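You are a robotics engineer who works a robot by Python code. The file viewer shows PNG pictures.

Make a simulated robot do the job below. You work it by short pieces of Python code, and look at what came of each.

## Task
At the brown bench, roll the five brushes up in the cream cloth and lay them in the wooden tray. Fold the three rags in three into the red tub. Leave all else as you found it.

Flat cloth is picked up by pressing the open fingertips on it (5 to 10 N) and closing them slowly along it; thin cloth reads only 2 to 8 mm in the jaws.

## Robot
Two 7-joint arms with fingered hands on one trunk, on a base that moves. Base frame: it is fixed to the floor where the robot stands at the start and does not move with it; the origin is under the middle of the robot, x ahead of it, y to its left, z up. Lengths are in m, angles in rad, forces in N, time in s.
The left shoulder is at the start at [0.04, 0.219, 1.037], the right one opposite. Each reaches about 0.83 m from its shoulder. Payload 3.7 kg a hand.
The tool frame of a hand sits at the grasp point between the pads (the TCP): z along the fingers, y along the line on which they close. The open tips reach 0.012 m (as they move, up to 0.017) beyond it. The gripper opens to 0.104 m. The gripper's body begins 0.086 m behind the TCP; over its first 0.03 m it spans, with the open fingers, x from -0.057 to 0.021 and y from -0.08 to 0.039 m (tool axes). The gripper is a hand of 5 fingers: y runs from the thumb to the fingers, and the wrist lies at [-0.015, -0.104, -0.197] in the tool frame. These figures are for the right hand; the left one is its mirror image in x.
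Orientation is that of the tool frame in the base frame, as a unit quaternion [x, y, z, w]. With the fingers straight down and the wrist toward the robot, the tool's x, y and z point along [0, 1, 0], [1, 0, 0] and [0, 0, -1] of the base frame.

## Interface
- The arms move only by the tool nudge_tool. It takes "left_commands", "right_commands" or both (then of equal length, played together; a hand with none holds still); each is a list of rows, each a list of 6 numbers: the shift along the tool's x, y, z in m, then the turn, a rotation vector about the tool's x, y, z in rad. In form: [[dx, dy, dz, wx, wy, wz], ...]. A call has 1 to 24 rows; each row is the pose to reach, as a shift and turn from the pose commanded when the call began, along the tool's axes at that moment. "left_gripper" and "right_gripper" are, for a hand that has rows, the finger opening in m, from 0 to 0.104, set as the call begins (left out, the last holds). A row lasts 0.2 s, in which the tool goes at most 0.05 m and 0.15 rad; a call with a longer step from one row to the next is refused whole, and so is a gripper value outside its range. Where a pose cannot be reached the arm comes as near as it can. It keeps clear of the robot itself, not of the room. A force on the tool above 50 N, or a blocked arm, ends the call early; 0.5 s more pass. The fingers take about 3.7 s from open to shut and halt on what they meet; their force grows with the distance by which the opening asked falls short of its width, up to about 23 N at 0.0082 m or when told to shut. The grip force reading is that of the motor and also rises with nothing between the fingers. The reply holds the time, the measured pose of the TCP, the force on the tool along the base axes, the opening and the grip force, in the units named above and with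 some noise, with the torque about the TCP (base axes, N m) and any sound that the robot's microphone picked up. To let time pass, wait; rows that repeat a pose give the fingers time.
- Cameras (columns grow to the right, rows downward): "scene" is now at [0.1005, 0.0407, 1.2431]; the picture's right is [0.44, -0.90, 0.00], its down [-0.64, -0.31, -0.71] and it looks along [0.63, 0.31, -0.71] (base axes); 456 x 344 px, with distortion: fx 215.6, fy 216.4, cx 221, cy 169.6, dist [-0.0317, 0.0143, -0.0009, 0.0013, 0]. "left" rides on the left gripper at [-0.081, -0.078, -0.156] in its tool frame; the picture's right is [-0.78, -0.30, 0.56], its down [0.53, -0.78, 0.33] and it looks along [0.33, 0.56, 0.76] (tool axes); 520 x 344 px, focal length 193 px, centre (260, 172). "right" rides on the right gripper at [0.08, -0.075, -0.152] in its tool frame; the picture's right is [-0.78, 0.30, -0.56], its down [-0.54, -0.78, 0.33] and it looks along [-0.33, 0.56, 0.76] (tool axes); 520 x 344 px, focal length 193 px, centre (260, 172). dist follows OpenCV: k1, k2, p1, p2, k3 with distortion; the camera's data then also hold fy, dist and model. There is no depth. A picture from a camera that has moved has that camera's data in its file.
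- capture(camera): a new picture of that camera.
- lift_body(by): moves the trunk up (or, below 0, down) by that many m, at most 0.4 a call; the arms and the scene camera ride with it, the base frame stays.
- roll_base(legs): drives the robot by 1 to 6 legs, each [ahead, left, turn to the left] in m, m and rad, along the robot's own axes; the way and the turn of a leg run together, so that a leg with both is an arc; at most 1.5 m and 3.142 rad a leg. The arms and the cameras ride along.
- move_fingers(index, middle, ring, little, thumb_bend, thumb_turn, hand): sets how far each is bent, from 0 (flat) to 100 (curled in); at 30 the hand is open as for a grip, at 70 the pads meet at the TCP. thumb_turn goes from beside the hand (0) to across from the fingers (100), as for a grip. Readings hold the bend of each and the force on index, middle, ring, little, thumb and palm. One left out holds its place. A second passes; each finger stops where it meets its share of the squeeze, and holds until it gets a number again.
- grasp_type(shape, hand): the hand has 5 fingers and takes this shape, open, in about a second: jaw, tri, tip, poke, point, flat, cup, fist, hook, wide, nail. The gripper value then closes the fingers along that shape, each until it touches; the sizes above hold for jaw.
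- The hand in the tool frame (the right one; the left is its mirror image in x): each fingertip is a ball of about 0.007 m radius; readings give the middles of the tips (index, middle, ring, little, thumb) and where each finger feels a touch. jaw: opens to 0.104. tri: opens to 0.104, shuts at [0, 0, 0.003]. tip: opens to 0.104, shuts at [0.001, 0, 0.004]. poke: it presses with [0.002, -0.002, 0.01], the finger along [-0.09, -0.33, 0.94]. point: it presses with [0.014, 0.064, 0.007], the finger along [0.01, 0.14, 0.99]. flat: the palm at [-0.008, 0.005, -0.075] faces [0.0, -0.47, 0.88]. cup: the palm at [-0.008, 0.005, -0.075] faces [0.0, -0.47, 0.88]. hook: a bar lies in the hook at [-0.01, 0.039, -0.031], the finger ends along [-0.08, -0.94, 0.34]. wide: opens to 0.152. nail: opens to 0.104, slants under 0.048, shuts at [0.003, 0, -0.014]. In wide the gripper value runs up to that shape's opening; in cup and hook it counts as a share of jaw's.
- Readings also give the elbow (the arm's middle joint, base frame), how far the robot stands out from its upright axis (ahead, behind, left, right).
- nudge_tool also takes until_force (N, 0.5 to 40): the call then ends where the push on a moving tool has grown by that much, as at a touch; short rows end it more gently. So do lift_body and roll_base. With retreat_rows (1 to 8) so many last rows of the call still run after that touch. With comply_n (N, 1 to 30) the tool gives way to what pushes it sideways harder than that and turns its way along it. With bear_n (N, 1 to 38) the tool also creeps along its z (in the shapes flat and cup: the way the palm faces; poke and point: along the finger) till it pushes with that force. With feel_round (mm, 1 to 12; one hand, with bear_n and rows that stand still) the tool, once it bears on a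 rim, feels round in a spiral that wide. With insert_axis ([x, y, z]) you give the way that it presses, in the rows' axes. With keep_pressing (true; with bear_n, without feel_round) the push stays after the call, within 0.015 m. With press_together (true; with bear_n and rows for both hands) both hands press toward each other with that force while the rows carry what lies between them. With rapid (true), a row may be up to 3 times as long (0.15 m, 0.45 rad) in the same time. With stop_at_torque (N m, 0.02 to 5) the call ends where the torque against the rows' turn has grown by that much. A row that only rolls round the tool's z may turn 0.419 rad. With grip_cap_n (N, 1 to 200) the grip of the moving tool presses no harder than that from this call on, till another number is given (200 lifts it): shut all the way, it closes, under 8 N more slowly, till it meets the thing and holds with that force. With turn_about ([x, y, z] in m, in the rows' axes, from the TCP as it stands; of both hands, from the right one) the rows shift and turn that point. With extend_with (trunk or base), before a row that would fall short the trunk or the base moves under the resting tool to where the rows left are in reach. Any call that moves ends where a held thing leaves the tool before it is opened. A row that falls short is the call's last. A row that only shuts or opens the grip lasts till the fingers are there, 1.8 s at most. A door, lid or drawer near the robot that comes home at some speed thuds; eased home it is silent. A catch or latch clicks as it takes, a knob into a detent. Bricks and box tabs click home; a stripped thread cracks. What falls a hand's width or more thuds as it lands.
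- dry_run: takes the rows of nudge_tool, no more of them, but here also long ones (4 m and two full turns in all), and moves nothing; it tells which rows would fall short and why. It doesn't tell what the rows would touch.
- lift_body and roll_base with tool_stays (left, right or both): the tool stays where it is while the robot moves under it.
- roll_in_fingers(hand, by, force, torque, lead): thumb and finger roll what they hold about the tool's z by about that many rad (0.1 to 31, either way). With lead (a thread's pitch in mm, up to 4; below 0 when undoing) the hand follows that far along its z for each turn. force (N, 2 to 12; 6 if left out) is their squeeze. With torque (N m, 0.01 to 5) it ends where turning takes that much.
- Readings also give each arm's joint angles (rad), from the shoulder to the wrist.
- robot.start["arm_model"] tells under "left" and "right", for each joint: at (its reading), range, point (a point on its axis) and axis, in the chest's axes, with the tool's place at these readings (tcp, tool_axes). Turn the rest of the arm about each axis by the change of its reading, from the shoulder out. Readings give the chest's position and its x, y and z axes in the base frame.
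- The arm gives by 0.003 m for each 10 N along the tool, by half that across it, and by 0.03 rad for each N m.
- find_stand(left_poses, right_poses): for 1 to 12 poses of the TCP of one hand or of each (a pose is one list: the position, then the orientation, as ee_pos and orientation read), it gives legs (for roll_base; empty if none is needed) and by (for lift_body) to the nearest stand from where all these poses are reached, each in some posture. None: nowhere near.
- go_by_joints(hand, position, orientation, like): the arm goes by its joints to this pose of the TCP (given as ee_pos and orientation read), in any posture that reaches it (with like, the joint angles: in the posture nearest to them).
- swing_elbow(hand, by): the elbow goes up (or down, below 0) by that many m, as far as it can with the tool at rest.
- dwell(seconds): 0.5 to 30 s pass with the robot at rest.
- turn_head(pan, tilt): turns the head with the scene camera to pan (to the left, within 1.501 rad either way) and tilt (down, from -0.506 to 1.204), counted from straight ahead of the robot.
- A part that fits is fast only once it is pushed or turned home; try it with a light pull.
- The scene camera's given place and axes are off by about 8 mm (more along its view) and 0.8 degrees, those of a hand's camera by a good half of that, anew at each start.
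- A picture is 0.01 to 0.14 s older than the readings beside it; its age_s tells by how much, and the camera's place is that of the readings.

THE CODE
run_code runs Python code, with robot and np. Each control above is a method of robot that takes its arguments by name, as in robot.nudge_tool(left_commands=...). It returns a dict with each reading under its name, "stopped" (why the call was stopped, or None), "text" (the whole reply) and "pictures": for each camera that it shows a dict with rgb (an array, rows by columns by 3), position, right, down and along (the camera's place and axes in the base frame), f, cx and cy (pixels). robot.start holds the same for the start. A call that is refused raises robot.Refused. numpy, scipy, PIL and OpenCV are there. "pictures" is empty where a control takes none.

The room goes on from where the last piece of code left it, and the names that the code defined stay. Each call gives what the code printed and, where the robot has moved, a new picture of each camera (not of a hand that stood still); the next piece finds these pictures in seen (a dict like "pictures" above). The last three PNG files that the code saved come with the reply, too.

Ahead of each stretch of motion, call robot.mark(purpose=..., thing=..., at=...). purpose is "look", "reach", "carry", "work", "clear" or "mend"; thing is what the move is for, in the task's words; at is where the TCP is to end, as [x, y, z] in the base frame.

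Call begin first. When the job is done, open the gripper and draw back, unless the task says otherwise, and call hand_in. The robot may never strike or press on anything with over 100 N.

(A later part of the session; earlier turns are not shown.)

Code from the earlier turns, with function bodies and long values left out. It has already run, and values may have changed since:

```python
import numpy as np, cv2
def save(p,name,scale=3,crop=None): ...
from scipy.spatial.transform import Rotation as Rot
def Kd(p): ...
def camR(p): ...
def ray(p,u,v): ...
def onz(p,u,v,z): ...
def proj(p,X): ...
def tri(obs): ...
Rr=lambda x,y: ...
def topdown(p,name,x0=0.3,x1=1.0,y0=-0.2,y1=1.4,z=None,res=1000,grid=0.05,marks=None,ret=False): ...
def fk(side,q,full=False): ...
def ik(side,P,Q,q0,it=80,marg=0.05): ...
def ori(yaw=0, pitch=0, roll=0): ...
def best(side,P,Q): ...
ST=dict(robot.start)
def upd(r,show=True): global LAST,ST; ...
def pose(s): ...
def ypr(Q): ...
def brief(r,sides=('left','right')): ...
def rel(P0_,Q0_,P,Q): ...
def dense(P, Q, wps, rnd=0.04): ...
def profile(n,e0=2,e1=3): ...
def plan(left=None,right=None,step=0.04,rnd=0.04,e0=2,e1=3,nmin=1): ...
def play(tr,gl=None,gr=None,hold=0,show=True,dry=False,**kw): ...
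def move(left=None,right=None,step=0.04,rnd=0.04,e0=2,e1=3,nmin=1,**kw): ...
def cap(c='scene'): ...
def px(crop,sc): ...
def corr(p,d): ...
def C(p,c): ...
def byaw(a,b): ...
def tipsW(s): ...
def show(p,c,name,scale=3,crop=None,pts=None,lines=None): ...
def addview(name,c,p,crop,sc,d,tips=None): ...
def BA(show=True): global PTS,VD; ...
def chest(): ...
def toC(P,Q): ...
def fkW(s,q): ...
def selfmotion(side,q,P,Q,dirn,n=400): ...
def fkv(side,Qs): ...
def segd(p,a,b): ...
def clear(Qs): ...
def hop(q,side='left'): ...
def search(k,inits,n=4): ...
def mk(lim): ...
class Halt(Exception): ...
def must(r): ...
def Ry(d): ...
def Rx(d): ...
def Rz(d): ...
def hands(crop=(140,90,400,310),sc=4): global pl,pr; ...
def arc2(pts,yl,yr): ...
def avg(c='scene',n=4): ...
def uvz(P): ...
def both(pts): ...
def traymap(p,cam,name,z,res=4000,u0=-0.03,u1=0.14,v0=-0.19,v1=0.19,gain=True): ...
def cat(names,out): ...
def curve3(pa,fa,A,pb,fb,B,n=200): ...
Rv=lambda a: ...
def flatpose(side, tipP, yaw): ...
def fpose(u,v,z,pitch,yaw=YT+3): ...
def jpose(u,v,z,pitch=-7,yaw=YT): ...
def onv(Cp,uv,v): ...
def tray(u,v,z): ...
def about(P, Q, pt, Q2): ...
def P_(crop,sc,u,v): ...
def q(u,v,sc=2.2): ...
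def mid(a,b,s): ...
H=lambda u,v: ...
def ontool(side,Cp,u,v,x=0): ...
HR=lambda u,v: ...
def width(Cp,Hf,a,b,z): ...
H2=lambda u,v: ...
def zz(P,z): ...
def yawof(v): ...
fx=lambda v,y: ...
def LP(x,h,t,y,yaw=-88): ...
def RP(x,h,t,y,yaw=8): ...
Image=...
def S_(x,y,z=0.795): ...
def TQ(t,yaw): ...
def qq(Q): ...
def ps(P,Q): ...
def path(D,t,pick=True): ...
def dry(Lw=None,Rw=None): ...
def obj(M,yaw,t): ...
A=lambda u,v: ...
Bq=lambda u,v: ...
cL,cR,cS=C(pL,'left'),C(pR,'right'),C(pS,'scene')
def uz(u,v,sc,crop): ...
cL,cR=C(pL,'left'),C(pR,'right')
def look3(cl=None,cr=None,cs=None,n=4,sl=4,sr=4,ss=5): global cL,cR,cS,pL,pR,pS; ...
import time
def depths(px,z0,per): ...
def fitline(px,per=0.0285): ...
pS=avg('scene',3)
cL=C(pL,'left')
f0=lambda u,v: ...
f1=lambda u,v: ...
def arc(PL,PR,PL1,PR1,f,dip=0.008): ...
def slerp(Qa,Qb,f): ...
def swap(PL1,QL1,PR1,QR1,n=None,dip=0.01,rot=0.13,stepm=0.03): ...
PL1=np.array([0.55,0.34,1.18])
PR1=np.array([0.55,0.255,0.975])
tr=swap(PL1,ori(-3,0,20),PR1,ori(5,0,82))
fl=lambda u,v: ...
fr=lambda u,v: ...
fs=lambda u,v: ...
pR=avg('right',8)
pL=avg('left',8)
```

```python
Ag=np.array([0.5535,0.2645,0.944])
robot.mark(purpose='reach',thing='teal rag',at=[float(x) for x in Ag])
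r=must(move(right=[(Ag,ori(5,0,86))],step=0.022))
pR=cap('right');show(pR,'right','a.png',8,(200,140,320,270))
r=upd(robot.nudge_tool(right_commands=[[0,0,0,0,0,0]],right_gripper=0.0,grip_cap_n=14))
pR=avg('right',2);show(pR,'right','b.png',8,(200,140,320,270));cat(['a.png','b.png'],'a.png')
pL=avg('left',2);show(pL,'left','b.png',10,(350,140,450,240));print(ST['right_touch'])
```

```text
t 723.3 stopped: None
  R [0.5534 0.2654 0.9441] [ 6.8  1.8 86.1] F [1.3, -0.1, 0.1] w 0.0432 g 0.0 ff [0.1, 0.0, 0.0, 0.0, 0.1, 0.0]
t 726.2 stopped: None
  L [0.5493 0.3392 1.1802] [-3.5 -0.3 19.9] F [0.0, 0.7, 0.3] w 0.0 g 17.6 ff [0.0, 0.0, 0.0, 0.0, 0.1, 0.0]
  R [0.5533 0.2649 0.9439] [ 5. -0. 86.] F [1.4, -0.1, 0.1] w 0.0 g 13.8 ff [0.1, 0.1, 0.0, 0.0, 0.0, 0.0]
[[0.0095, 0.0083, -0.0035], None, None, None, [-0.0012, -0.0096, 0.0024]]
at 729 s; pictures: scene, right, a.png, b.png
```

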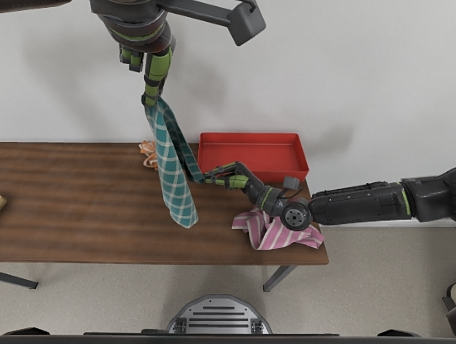

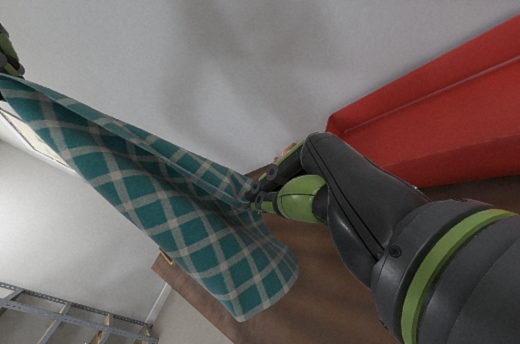

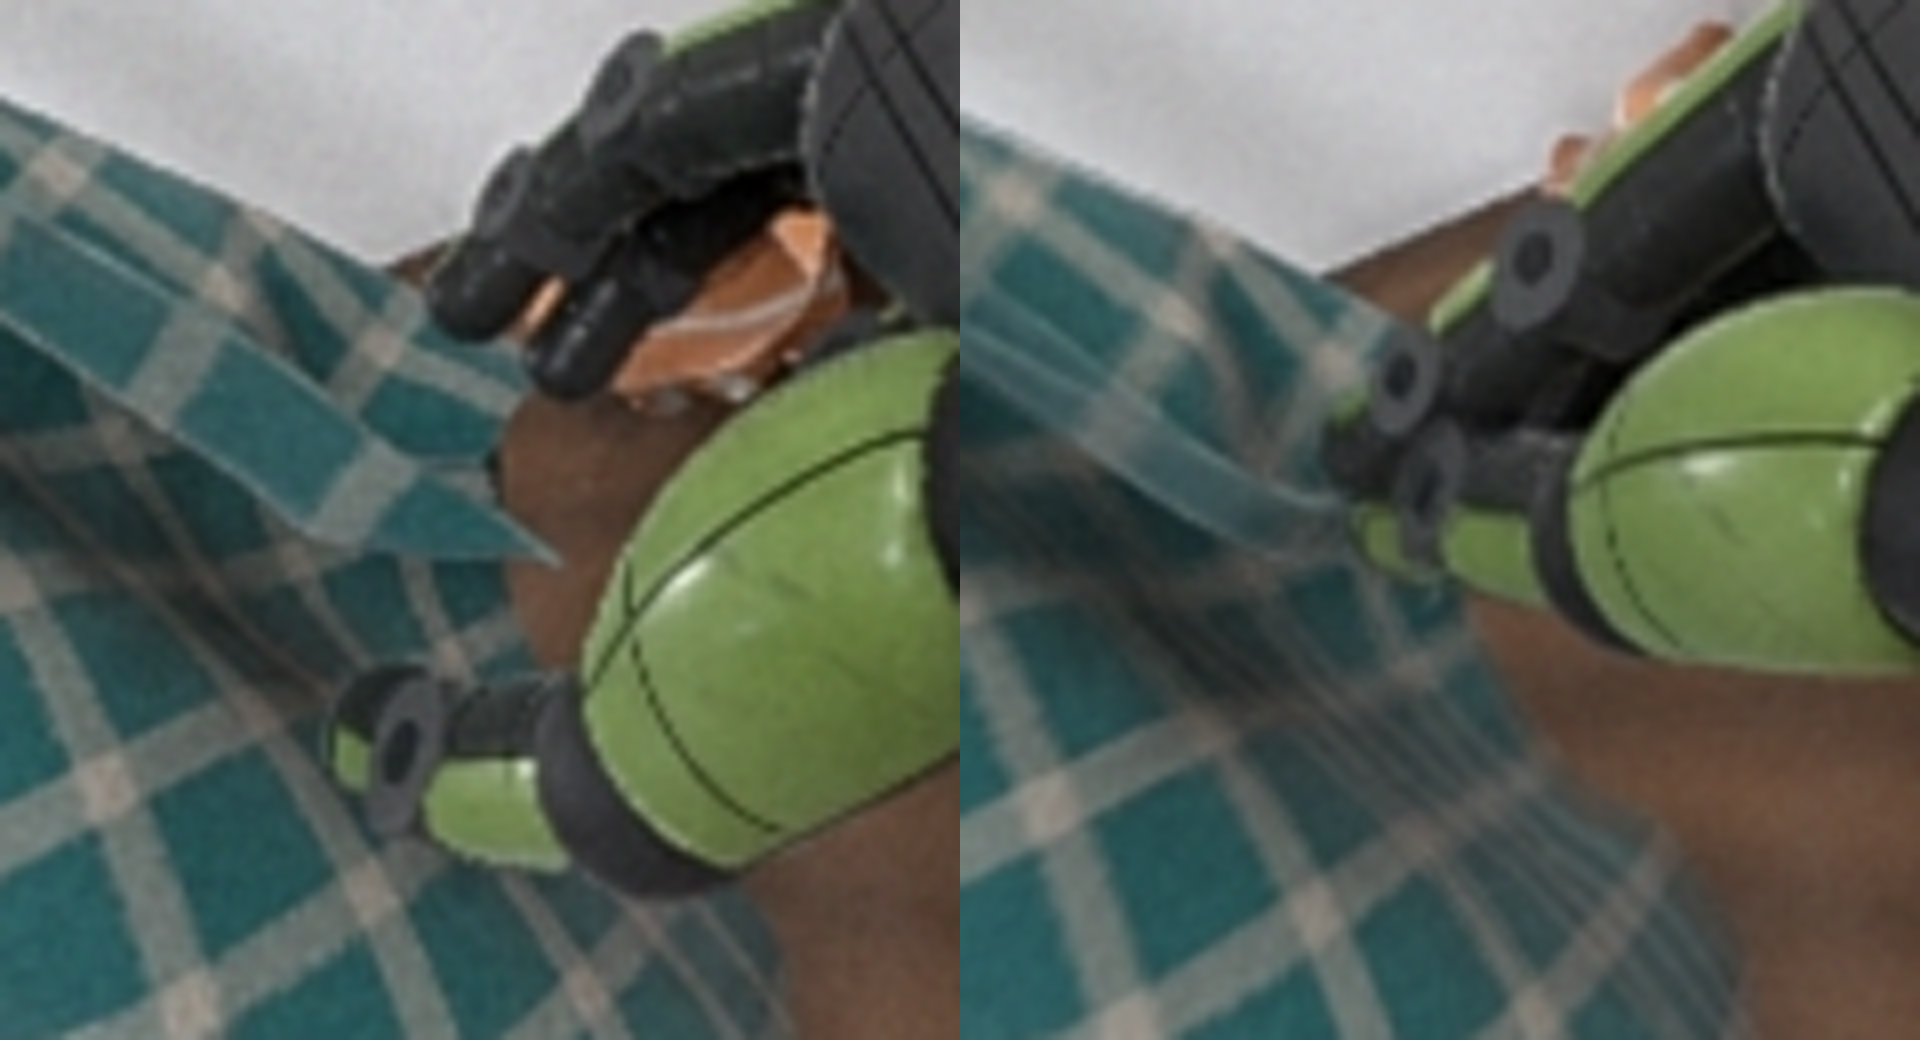

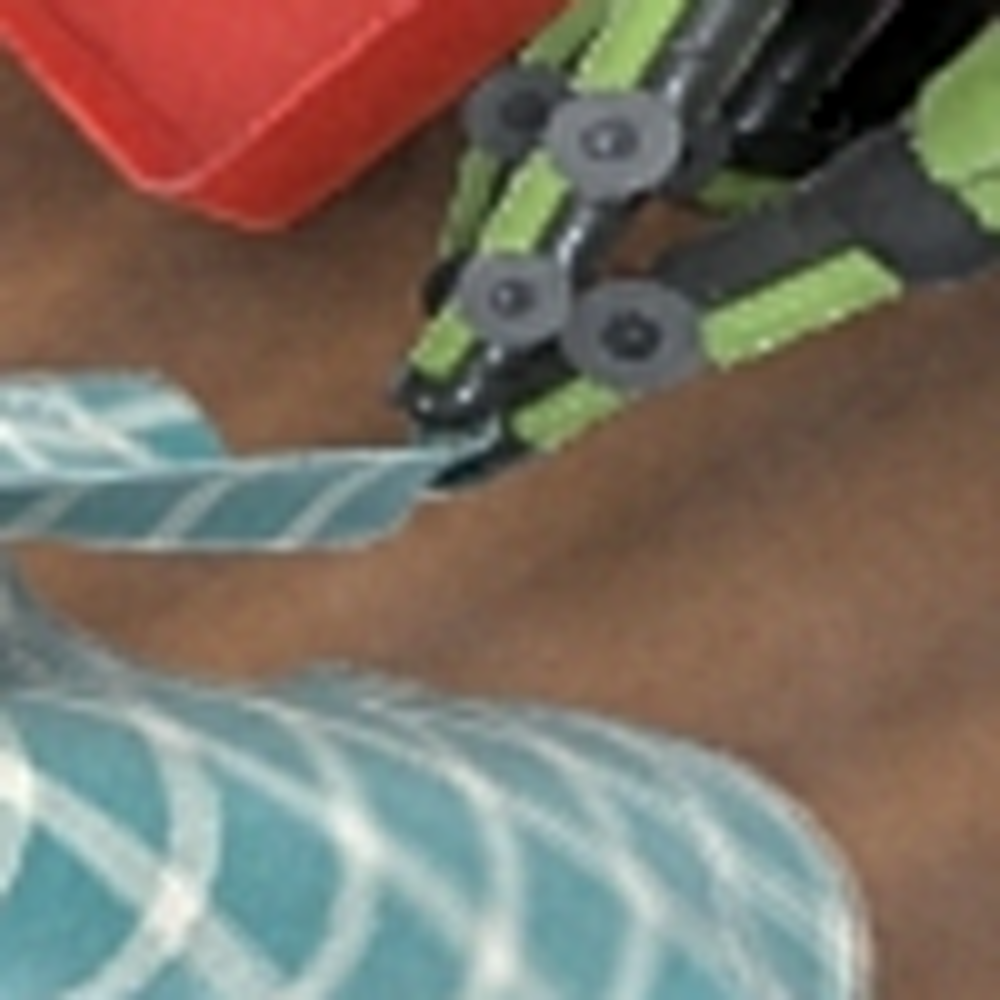

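```python
PL1=np.array([0.59,0.30,1.13]);PR1=np.array([0.59,0.063,1.13])
tr=swap(PL1,ori(-4),PR1,ori(4),dip=0.008);d=play(tr,dry=True)
assert 'every row is in reach' in d['text']
robot.mark(purpose='work',thing='teal rag',at=[float(x) for x in PL1])
r=must(play(tr))
look3(None,None,(120,50,360,250),n=1,sl=2,sr=2,ss=5)
```

```text
15 rows; dry: right hand would fall short: row 7, 8, 9, 10, 11, 12, 13, 14, 15 (row 7: joint 3, 5 at its end (1 is at the shoulder); short by 0.023 m and 0.122 rad; another posture of the arm reaches the last pose; with extend_with the robot looks for a place from which the rows are in reach)
left fingertips at the last pose, as now bent (base frame): [[0.595, 0.295, 1.125], [0.593, 0.308, 1.127], [0.588, 0.327, 1.195], [0.588, 0.339, 1.201], [0.585, 0.301, 1.126]]
right fingertips at the last pose, as now bent (base frame): [[0.593, 0.073, 1.125], [0.592, 0.053, 1.125], [0.587, 0.038, 1.196], [0.587, 0.026
Traceback (most recent call last):
  File "code254", line 3, in <module>
    assert 'every row is in reach' in d['text']
           ^^^^^^^^^^^^^^^^^^^^^^^^^^^^^^^^^^^^
AssertionError
at 730 s; pictures: scene
```

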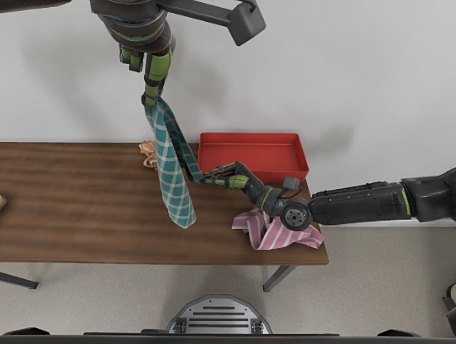

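```python
print(ST['right_joint angles'],ST['right_elbow'],ST['left_joint angles'],ST['left_elbow'])
AM=robot.start['arm_model']
def FK(side,q):
    m=AM[side];p=np.array(m['tcp'],float);R=np.array(m['tool_axes'],float).T
    pts=[np.array(x,float) for x in m['point']]
    for i in range(6,-1,-1):
        Ri=Rot.from_rotvec(np.array(m['axis'][i])/np.linalg.norm(m['axis'][i])*(q[i]-m['at'][i])).as_matrix();c=np.array(m['point'][i])
        p=c+Ri@(p-c);R=Ri@R
        for j in range(i+1,7): pts[j]=c+Ri@(pts[j]-c)
    Cc=np.array(ST['chest axes']).T;c0=np.array(ST['chest position'])
    return c0+Cc@p,Cc@R,[c0+Cc@x for x in pts]
p_,R_,pts=FK('right',ST['right_joint angles']);print(p_,R_,pose('right'),pts)
print(AM['left']['range'])
```

```text
[1.258, 0.742, -2.059, 1.99, 1.85, 0.618, 0.819] [0.4189, -0.188, 1.0949] [2.096, 0.489, -1.433, 2.033, 1.463, -1.927, 1.264] [0.4358, 0.5829, 1.3269]
[0.5527 0.2634 0.945 ] [[-0.0059  0.9963 -0.0864]
 [ 0.0665  0.0865  0.994 ]
 [ 0.9978  0.0001 -0.0668]] (array([0.5533, 0.2649, 0.9439]), array([[-0.006 ,  0.9962, -0.0868],
       [ 0.0688,  0.087 ,  0.9938],
       [ 0.9976, -0.    , -0.069 ]])) [array([0.1893, 0.0789, 1.179 ]), array([0.1894, 0.0104, 1.1788]), array([ 0.2561, -0.0539,  1.1571]), array([ 0.4204, -0.1906,  1.0936]), array([ 0.446 , -0.116 ,  1.0391]), array([0.4658, 0.0573, 0.9433]), array([0.495 , 0.1038, 0.9403])]
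[[-1.15192, 2.96706], [-0.40143, 2.56563], [-2.56563, 2.56563], [0.03491, 2.51327], [-2.86234, 2.86234], [-2.00713, 2.00713], [-3.00197, 3.00197]]
at 730 s; pictures: none, as the robot has not moved
```

```python
def dtxt(tr):
    import io,contextlib
    with contextlib.redirect_stdout(io.StringIO()): d=play(tr,dry=True)
    return ' | '.join(l[:230] for l in d['text'].split('\n') if 'fingertips' not in l)
for yw in (20,40,60,75):
  for (a,b) in (([0.59,0.30,1.13],[0.59,0.063,1.13]),([0.56,0.42,1.10],[0.56,0.183,1.10])):
    tr=swap(np.array(a),ori(-4),np.array(b),ori(yw),dip=0.008);print(yw,a,dtxt(tr))
```

```text
20 [0.59, 0.3, 1.13] right hand would fall short: row 7, 8, 9, 10, 11, 12, 13, 14, 15 (row 7: joint 3, 5 at its end (1 is at the shoulder); short by 0.008 m and 0.035 rad; another posture of the arm reaches the last pose; with extend_with the robot lo
20 [0.56, 0.42, 1.1] right hand would fall short: row 8, 9, 10, 11, 12, 13, 14, 15 (row 8: joint 3, 5 at its end (1 is at the shoulder); short by 0.014 m and 0.122 rad; another posture of the arm reaches the last pose; with extend_with the robot looks
40 [0.59, 0.3, 1.13] every row is in reach
40 [0.56, 0.42, 1.1] right hand would fall short: row 9, 10, 11, 12, 13, 14, 15 (row 9: joint 3, 5 at its end (1 is at the shoulder); short by 0.005 m and 0.052 rad; another posture of the arm reaches the last pose; with extend_with the robot looks fo
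60 [0.59, 0.3, 1.13] every row is in reach
60 [0.56, 0.42, 1.1] every row is in reach
75 [0.59, 0.3, 1.13] every row is in reach
75 [0.56, 0.42, 1.1] every row is in reach
at 730 s; pictures: scene
```

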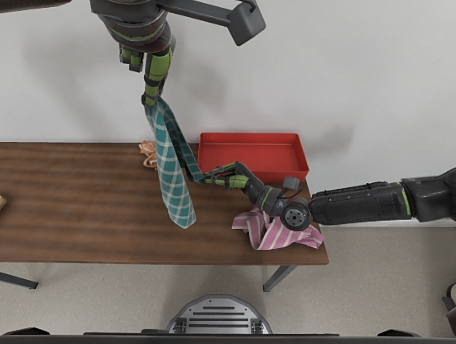

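```python
def bump(tr,side,amp):
    n=len(tr[side]);Fs=profile(n,3,4)[0];t=dict(tr)
    t[side]=[(p,Rz(amp*np.sin(np.pi*min(f,1)))@q) for (p,q),f in zip(tr[side],Fs)];return t
def maxrot(tr,side):
    qs=[pose(side)[1]]+[q for p,q in tr[side]];return max(np.linalg.norm(Rot.from_matrix(a.T@b).as_rotvec()) for a,b in zip(qs,qs[1:]))
for amp in (20,30,40,50):
    tr=bump(swap(PL1,ori(-4),PR1,ori(8),dip=0.008,rot=0.085),'right',amp);print(amp,len(tr['right']),maxrot(tr,'right'),dtxt(tr))
```

```text
20 21 0.10068802040435654 every row is in reach
30 21 0.11987501359443077 every row is in reach
40 21 0.1422756264931663 every row is in reach
50 21 0.16659856527618608 every row is in reach
at 730 s; pictures: scene
```

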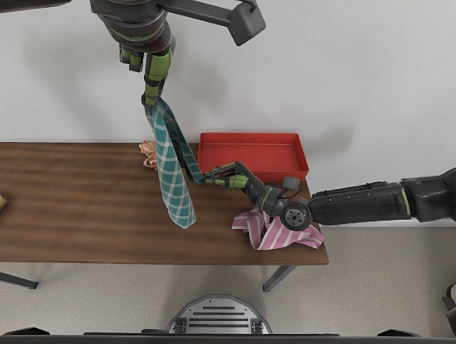

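```python
tr=bump(swap(PL1,ori(-4),PR1,ori(8),dip=0.008,rot=0.085),'right',33)
robot.mark(purpose='work',thing='teal rag',at=[float(x) for x in PL1])
r=must(play(tr));print([l for l in ST['text'].split('\n') if 'reach' in l]);print(ST['right_joint angles'],ST['left_joint angles'])
look3(None,None,(120,50,360,250),n=1,sl=2,sr=2,ss=5)
```

```text
t 736.2 stopped: None
  L [0.5905 0.3018 1.1305] [-3.8  0.4  0.4] F [-0.2, 0.3, 0.4] w 0.0 g 18.0 ff [0.1, 0.0, 0.1, 0.0, 0.0, 0.0]
  R [0.5902 0.0631 1.1304] [ 8.1  0.2 -0.1] F [0.5, -0.4, 0.7] w 0.0 g 14.3 ff [0.0, 0.1, 0.1, 0.0, 0.0, 0.0]
[]
[1.669, 0.881, -1.131, 2.121, 1.312, -1.669, 1.03] [1.984, 0.59, -1.51, 2.035, 1.365, -1.559, 1.379]
at 737 s; pictures: scene, right, left, a.png, b.png, c.png
```

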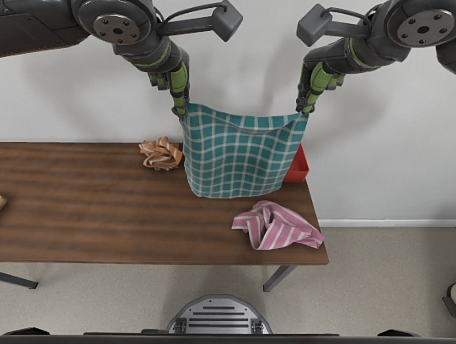

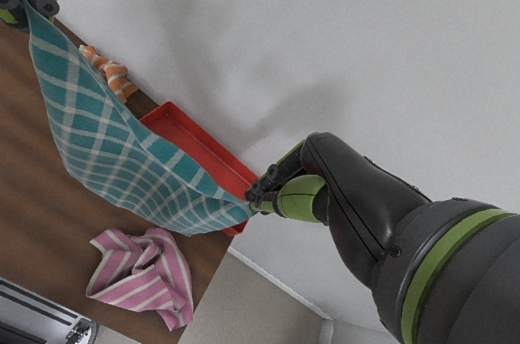

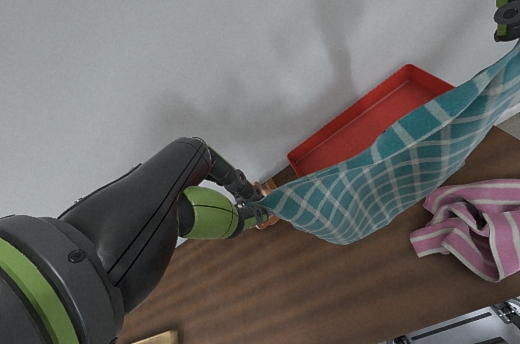

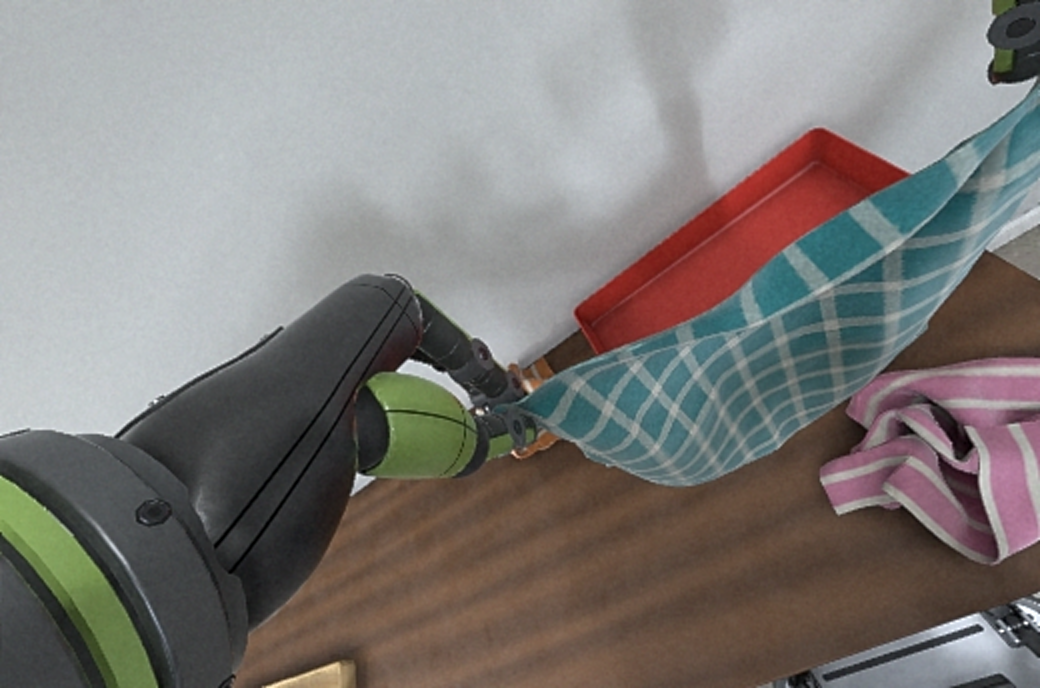

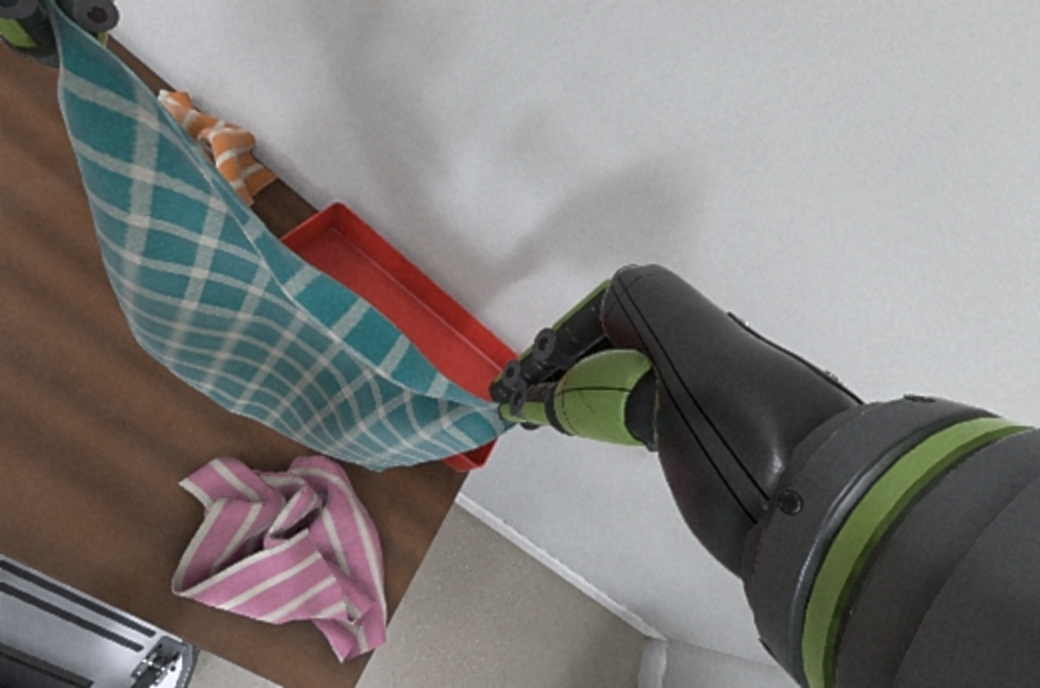

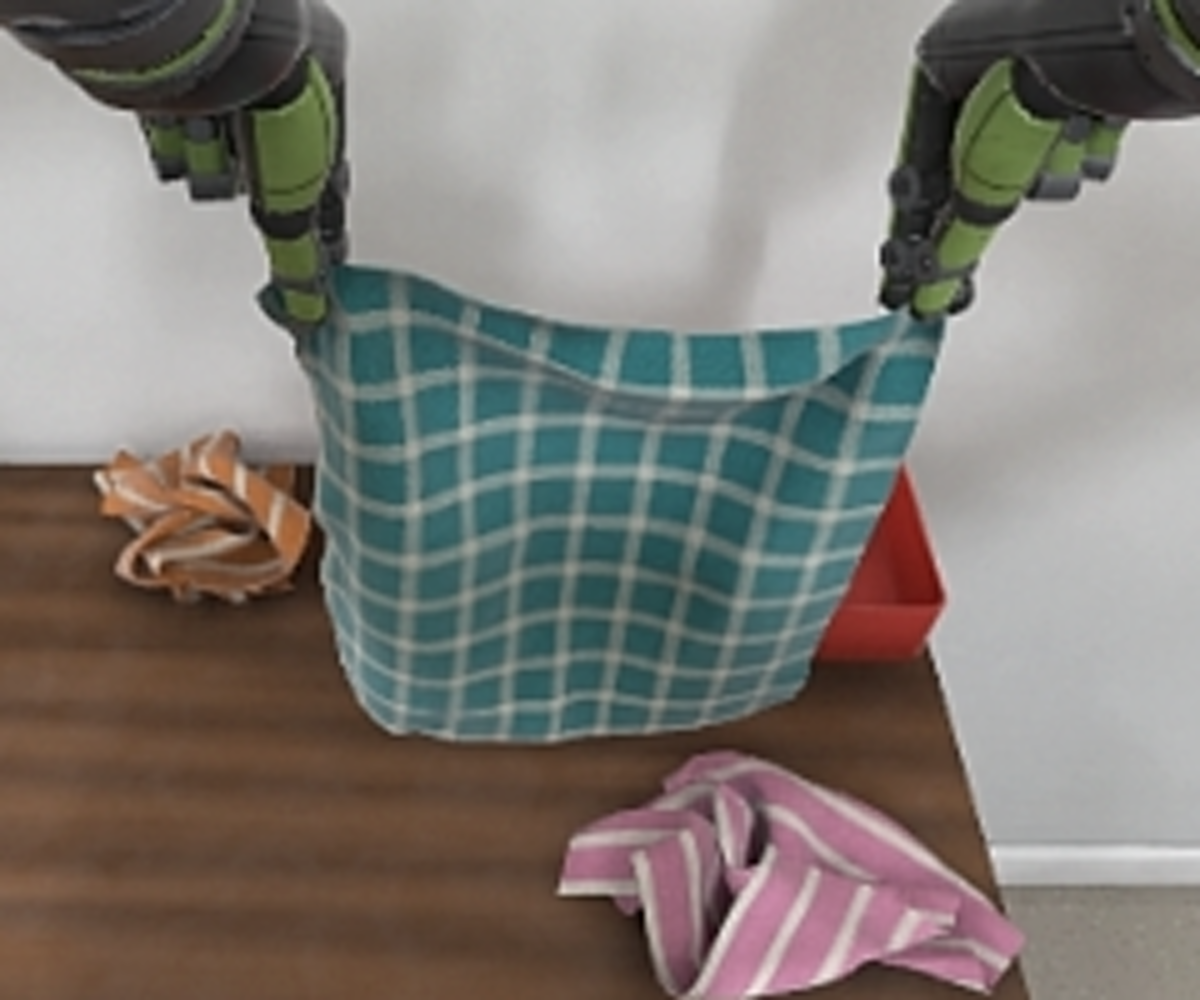

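```python
fl=lambda u,v:(cL,*uz(u,v,2,(0,0)));fr=lambda u,v:(cR,*uz(u,v,2,(0,0)));fs=lambda u,v:(cS,*uz(u,v,5,(120,50)))
print('far-left rim',tri([fl(575,315),fr(338,203)]))
print('near-right rim',tri([fr(482,467),fs(945,600)]))
print('far-left floor',tri([fl(592,326),fr(335,228)]))
for n,(u,v) in dict(fl=(605,400),fr=(895,402),nl=(594,514),nr=(927,513)).items(): print(n,onz(cS,u/3-.33,v/3-.33,0.84))
print('floor far', onz(cS,*uz(600,431,8,(130,90)),0.784),onz(cS,*uz(1000,431,8,(130,90)),0.784),onz(*fl(815,160),0.784),onz(*fl(820,128),0.84))
print('near bottom',onz(cS,*uz(640,738,8,(130,90)),0.78),onz(*fs(920,660),0.78))
print('hem BL',tri([fs(395,735),fl(680,486)]), tri([fs(395,735),fr(135,345)]))
print('hem BR',tri([fs(805,695),fr(378,470)]),tri([fs(805,695),fl(928,328)]))
print('hem mid',tri([fs(555,742),fl(778,447)]),tri([fs(555,742),fr(235,412)]))
```

```text
far-left rim (array([0.8575, 0.3104, 0.8002]), [0.0004, 0.0004])
near-right rim (array([ 0.6563, -0.0464,  0.8525]), [0.0016, 0.0016])
far-left floor (array([0.8703, 0.3092, 0.7279]), [0.0004, 0.0004])
fl [0.8314 0.2986 0.84  ]
fr [ 0.8308 -0.053   0.84  ]
nl [0.6584 0.2998 0.84  ]
nr [ 0.6617 -0.0503  0.84  ]
floor far [0.8341 0.2902 0.784 ] [0.8354 0.0979 0.784 ] [ 0.8321 -0.0462  0.784 ] [ 0.8259 -0.0467  0.84  ]
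near bottom [0.6589 0.2648 0.78  ] [ 0.6614 -0.0526  0.78  ]
hem BL (array([0.575 , 0.2987, 0.8279]), [0.0066, 0.0066]) (array([0.5609, 0.2904, 0.8497]), [0.001, 0.001])
hem BR (array([0.5869, 0.0546, 0.8521]), [0.0008, 0.0008]) (array([0.5874, 0.0541, 0.8506]), [0.0007, 0.0007])
hem mid (array([0.5638, 0.2019, 0.837 ]), [0.0033, 0.0033]) (array([0.5622, 0.1978, 0.8388]), [0.001, 0.001])
at 737 s; pictures: none, as the robot has not moved
```

```python
def sim2d(path,c=0.018,mu=0.3,muc=0.6,L=0.273,N=36,th=0.003,wall=0.663,speed=0.06,dt=4e-4,snap=None,floor=0.0,ang=None):
    ds=L/N;g=9.81
    X=np.stack([np.full(N+1,path[0][0]),path[0][1]-np.arange(N+1)*ds],1);V=np.zeros_like(X)
    B=g*c**3;ks=0.35/dt**2;kc=0.08/dt**2
    ii,jj=np.meshgrid(np.arange(N+1),np.arange(N),indexing='ij');far=(np.abs(ii-jj-0.5)>2.6)
    out=[];X[:,0]-=0.002*(np.arange(N+1)/N)**4
    for a,b in zip(path,path[1:]):
        a=np.array(a);b=np.array(b);n=max(int(np.linalg.norm(b-a)/speed/dt),int(0.3/dt) if np.allclose(a,b) else 1)
        for k in range(n):
            F=np.zeros_like(X);F[:,1]-=g
            e=X[1:]-X[:-1];l=np.sqrt((e*e).sum(1));t=e/l[:,None];nn=np.stack([-t[:,1],t[:,0]],1)
            dv=V[1:]-V[:-1]
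            T=(ks*(l-ds)+0.1/dt*(dv*t).sum(1))[:,None]*t;F[:-1]+=T;F[1:]-=T
            thv=np.arctan2(t[:-1,0]*t[1:,1]-t[:-1,1]*t[1:,0],(t[:-1]*t[1:]).sum(1))
            om=(dv*nn).sum(1)/l
            M=np.zeros(N+1);M[1:-1]=B/ds**2*(thv+0.004*(om[1:]-om[:-1]))
            M[0]=B/ds**2*0.5*np.arctan2(t[0,0],-t[0,1])
            S=((M[1:]-M[:-1])/l)[:,None]*nn;F[1:]+=S;F[:-1]-=S
            F-=6*V
            pen=floor+th/2-X[:,1];m=pen>0
            fn=np.where(m,np.maximum(kc*pen-0.1/dt*V[:,1],0),0);F[:,1]+=fn
            pw=wall+th/2-X[:,0];F[:,0]+=np.where((pw>0)&(X[:,1]<0.056)&(pw<0.004),kc*pw,0)
            if k%15==0:
                d=X[:,None]-((X[1:]+X[:-1])/2)[None];I,J=np.nonzero(far&((d*d).sum(2)<(ds*0.6+th+0.002)**2))
            if len(I):
                d=X[I]-X[J];u=np.clip((d*t[J]).sum(1)/l[J],0,1);d=d-u[:,None]*e[J];dist=np.sqrt((d*d).sum(1))+1e-9
                f=np.maximum(th-dist,0)*kc*0.5;nv=d/dist[:,None];vr=V[I]-V[J]*(1-u)[:,None]-V[J+1]*u[:,None]
                vt=vr-(vr*nv).sum(1)[:,None]*nv;sp=np.sqrt((vt*vt).sum(1))+1e-9
                Fc=f[:,None]*nv-(np.minimum(muc*f,0.25*sp/dt)/sp)[:,None]*vt
                np.add.at(F,I,Fc);np.add.at(F,J,-Fc*(1-u)[:,None]);np.add.at(F,J+1,-Fc*u[:,None])
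            V+=F*dt
            V[:,0]-=np.sign(V[:,0])*np.minimum(np.abs(V[:,0]),mu*fn*dt)
            V[0]=(b-a)/n/dt
            X+=V*dt
        out.append(X.copy())
    return out
def drawsim(res,name):
    ims=[]
    for out in res:
        im=np.full((330,440,3),255,np.uint8)
        f=lambda p:(int((p[0]-0.64)*2000),int(315-p[1]*2000))
        cv2.line(im,f((0.663,0)),f((0.83,0)),(255,0,0),1);cv2.line(im,f((0.663,0)),f((0.663,.056)),(255,0,0),1)
        for xx in np.arange(0.66,0.83,0.02): cv2.line(im,f((xx,0)),f((xx,-0.004)),(0,0,0),1)
        for k,X in enumerate(out):
            col=(0,0,0) if k==len(out)-1 else (150,190,220)
            cv2.polylines(im,[np.array([f(p) for p in X])],False,col,2 if k==len(out)-1 else 1,cv2.LINE_AA)
        ims.append(im)
    while len(ims)%3: ims.append(ims[0]*0+255)
    Image.fromarray(np.concatenate([np.concatenate(ims[i:i+3],1) for i in range(0,len(ims),3)],0)).save(name)
def folds(X):
    dx=np.diff(X[:,0]);return 'hem %.3f max %.3f min %.3f'%(X[-1,0],X[len(X)//2:,0].max(),X[:len(X)//2+3,0].min())
t0=time.time()
path=[(0.68,0.276),(0.70,0.268),(0.765,0.195),(0.72,0.148),(0.675,0.10),(0.715,0.058),(0.755,0.018),(0.755,0.018)]
res=[sim2d(path,c=c_,mu=mu_) for c_,mu_ in ((0.012,0.3),(0.018,0.3),(0.025,0.3))]
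print(time.time()-t0,[folds(o[-1]) for o in res]);drawsim(res,'a.png')
```

```text
3.8838961124420166 ['hem 0.680 max 0.773 min 0.684', 'hem 0.679 max 0.773 min 0.686', 'hem 0.680 max 0.783 min 0.698']
at 737 s; pictures: a.png
```

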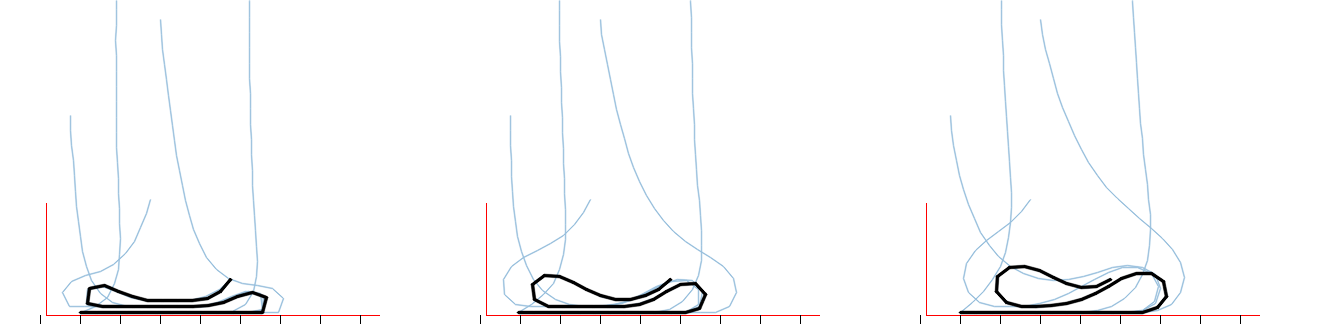

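```python
YC=0.124
def both(x,z,sep,pitch=0,yc=None,dzr=0.0):
    yc=YC if yc is None else yc
    return (np.array([x,yc+sep/2,z]),Ry(-pitch)@ori(-4)),(np.array([x,yc-sep/2,z+dzr]),Ry(-pitch)@ori(6))
def go2(wps,**kw):
    return move(left=[w[0] for w in wps],right=[w[1] for w in wps],**kw)
SEP=0.254
W=[both(0.66,1.135,0.25,yc=0.135),both(0.70,1.115,SEP)]
print(dry([w[0] for w in W]+[both(0.765,0.98,SEP)[0],both(0.675,0.885,SEP)[0],both(0.76,0.80,SEP)[0]],[w[1] for w in W]+[both(0.765,0.98,SEP)[1],both(0.675,0.885,SEP)[1],both(0.76,0.80,SEP)[1]]))
robot.mark(purpose='carry',thing='teal rag',at=[0.70,YC+SEP/2,1.115])
r=must(go2(W,step=0.015,e0=3,e1=4))
look3(None,None,(130,30,370,230),n=1,sl=2,sr=2,ss=5)
```

```text
every row is in reach
t 739.6 stopped: None
  L [0.7    0.2504 1.114 ] [-3.8 -0.2 -0. ] F [-0.1, 0.4, 0.6] w 0.0 g 18.2 ff [0.0, 0.0, 0.0, 0.0, 0.0, 0.0]
  R [ 0.6993 -0.0036  1.1141] [ 6.  -0.2  0. ] F [0.5, -0.2, 0.4] w 0.0 g 14.0 ff [0.1, 0.0, 0.1, 0.0, 0.0, 0.0]
at 740 s; pictures: scene, right, left, a.png, b.png, c.png
```

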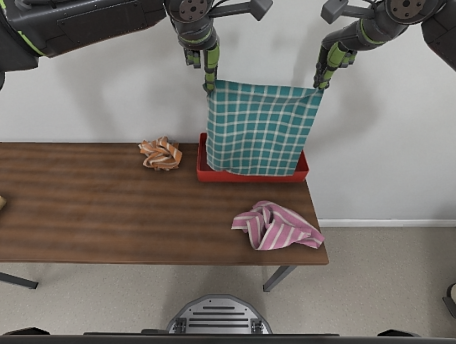

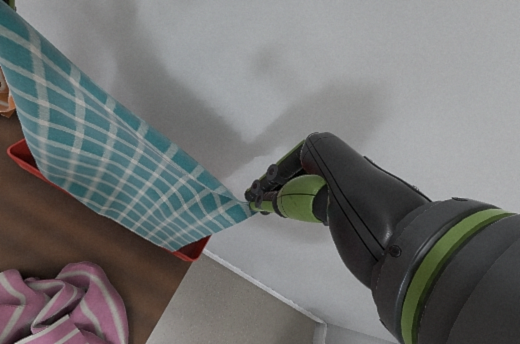

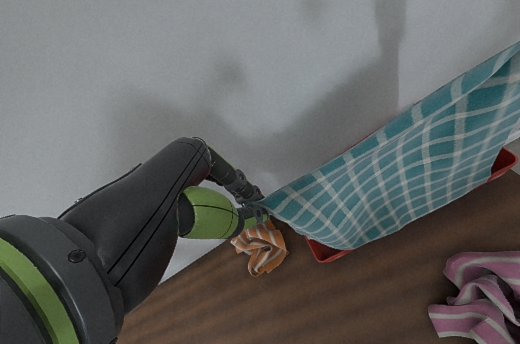

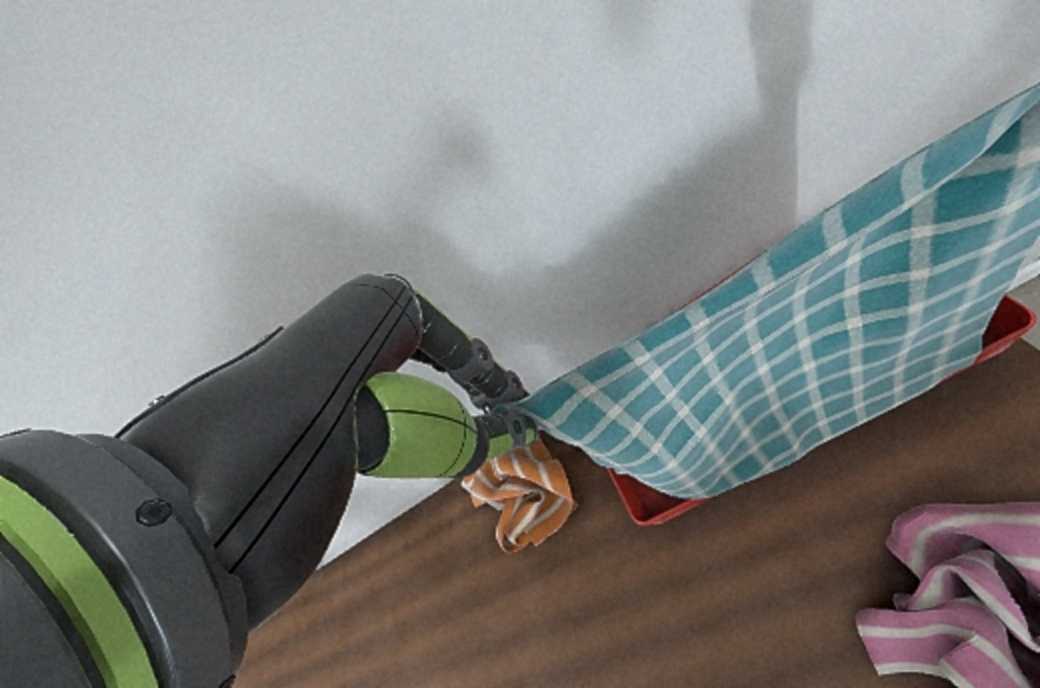

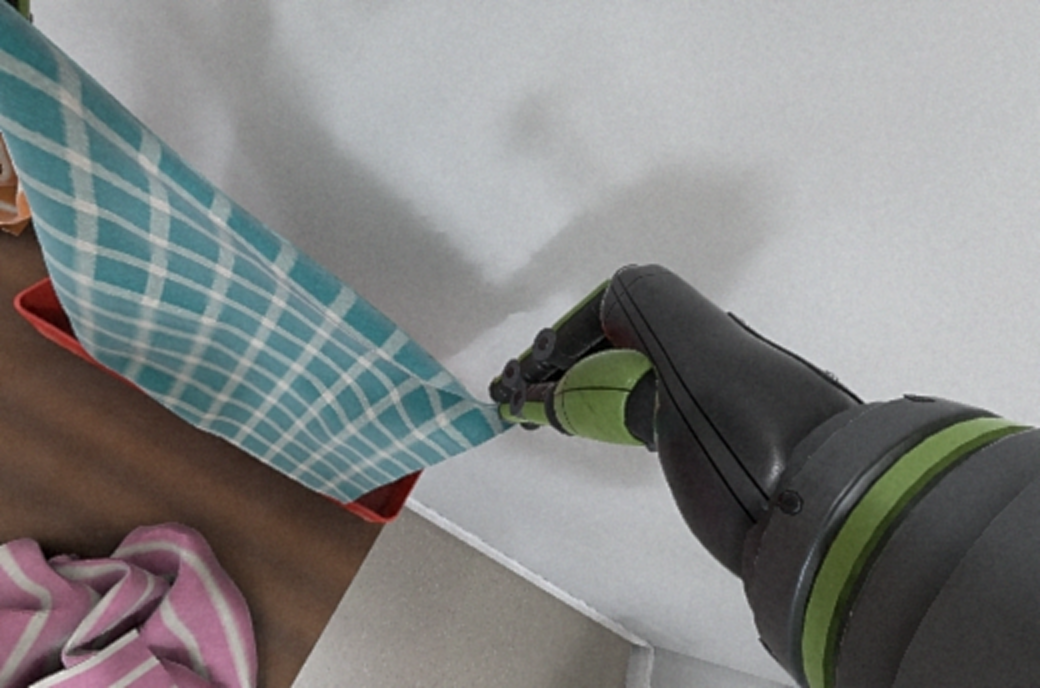

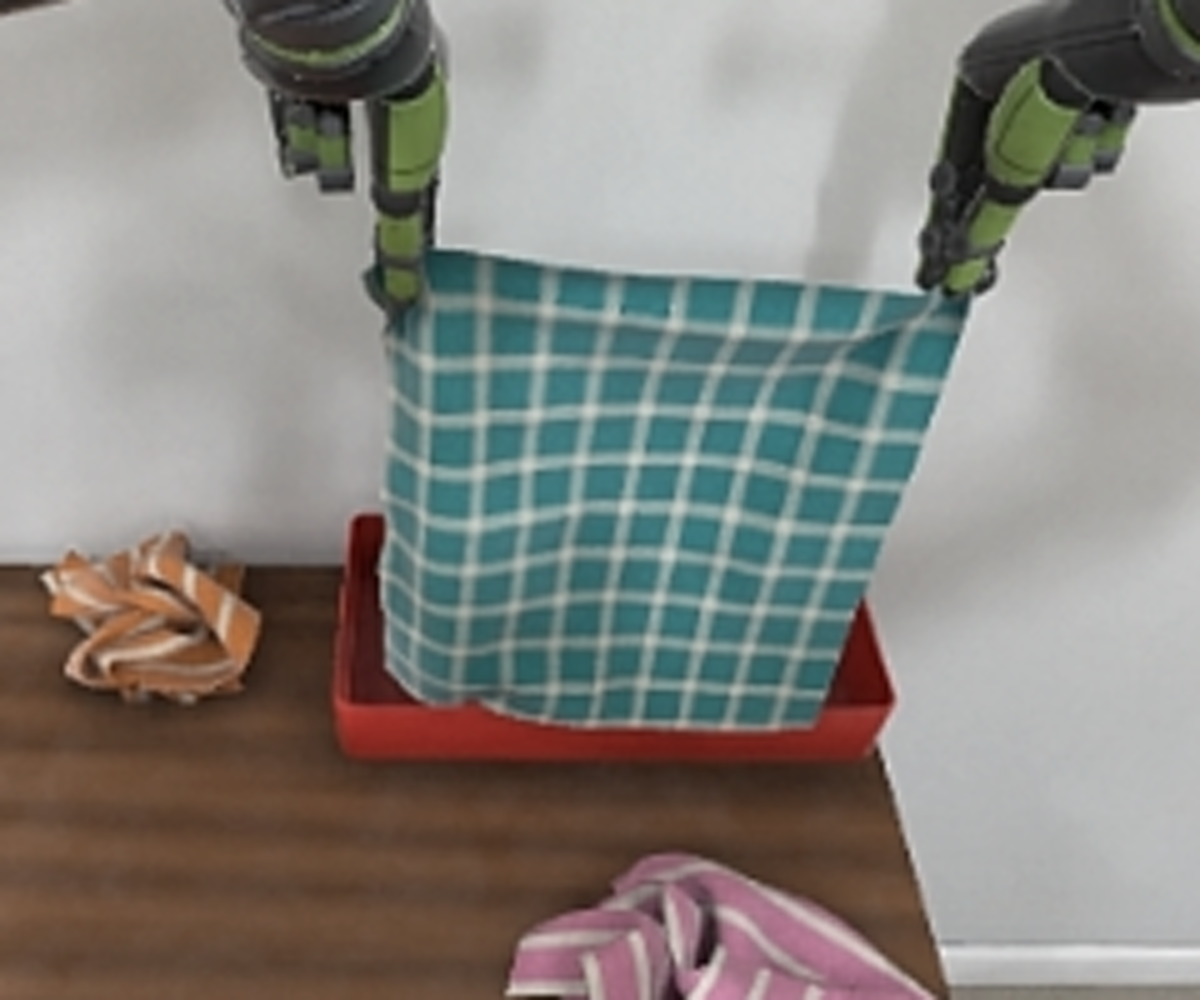

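```python
fl=lambda u,v:(cL,*uz(u,v,2,(0,0)));fr=lambda u,v:(cR,*uz(u,v,2,(0,0)));fs=lambda u,v:(cS,*uz(u,v,5,(130,30)))
print('BR',tri([fs(818,727),fr(345,503)]),tri([fs(818,727),fl(975,362)]))
print('mid',tri([fs(638,728),fl(862,425)]),tri([fs(638,728),fr(240,447)]))
for n,p in dict(l1=(430,303),l2=(428,365),l5=(470,522),r2=(890,380),r3=(872,437),r5=(838,532),l3=(425,418)).items():
    o,r_=ray(*fs(*p));print(n,o+r_*(0.695-o[0])/r_[0])
show(pS,'scene','c.png',10,(195,135,315,190))
```

```text
BR (array([ 0.6533, -0.0026,  0.829 ]), [0.0001, 0.0001]) (array([ 0.6579, -0.0048,  0.8225]), [0.0006, 0.0006])
mid (array([0.6549, 0.0996, 0.8263]), [0.0113, 0.0113]) (array([0.6515, 0.1091, 0.8277]), [0.0026, 0.0026])
l1 [0.695  0.2395 1.0984]
l2 [0.695  0.241  1.0651]
l5 [0.695  0.2193 0.963 ]
r2 [0.695  0.0146 1.0583]
r3 [0.695  0.0129 1.0235]
r5 [0.695  0.0118 0.957 ]
l3 [0.695  0.243  1.0337]
at 740 s; pictures: c.png
```

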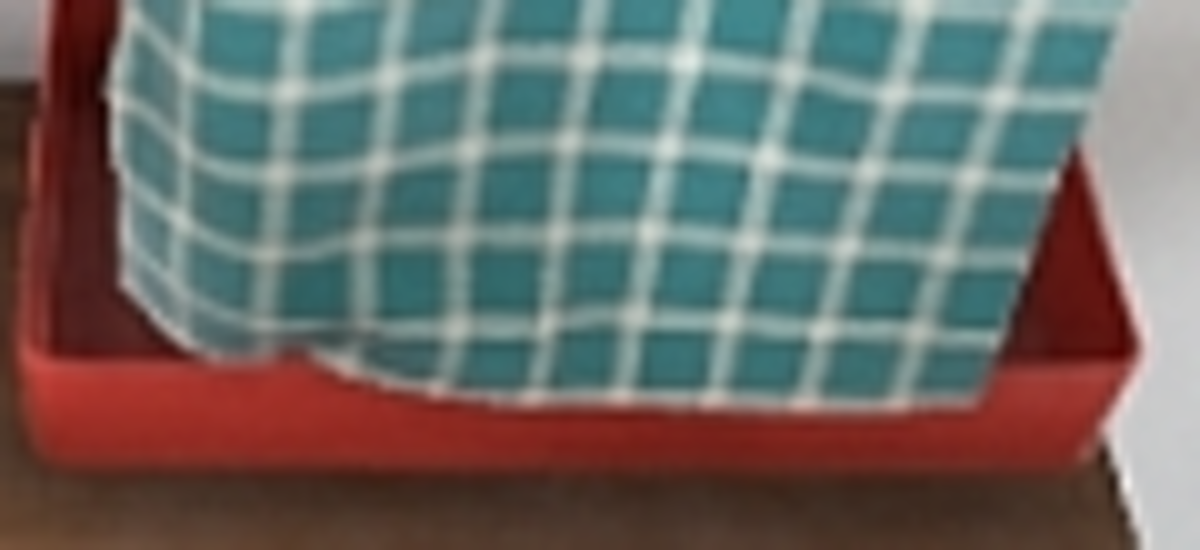

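```python
def both(x,z,sep=None,pitch=0,yc=None,dzr=None,yl=None,yr=None):
    yc=YC if yc is None else yc;sep=SEP if sep is None else sep;dzr=DZR if dzr is None else dzr
    return (np.array([x,yc+sep/2,z]),Ry(-pitch)@ori(YL if yl is None else yl)),(np.array([x,yc-sep/2,z+dzr]),Ry(-pitch)@ori(YR if yr is None else yr))
SEP=0.257;DZR=0.009;YL=16;YR=6;YC=0.122
robot.mark(purpose='carry',thing='teal rag',at=[0.705,YC+SEP/2,1.08])
r=must(go2([both(0.715,1.135,yl=8),both(0.715,1.11),both(0.705,1.08)],step=0.012,rnd=0.015,e0=2,e1=3))
look3(None,None,(170,60,350,200),n=1,sl=2,sr=2,ss=6)
```

```text
t 743.9 stopped: None
  L [0.7053 0.2504 1.08  ] [15.6 -0.2 -0.1] F [0.0, 0.1, 0.6] w 0.0 g 17.9 ff [0.1, 0.0, 0.0, 0.0, 0.0, 0.0]
  R [ 0.705  -0.0059  1.0896] [ 5.9 -0.2  0. ] F [0.2, -0.2, 0.5] w 0.0 g 13.9 ff [0.0, 0.0, 0.1, 0.0, 0.0, 0.1]
at 744 s; pictures: scene, right, left, a.png, b.png, c.png
```

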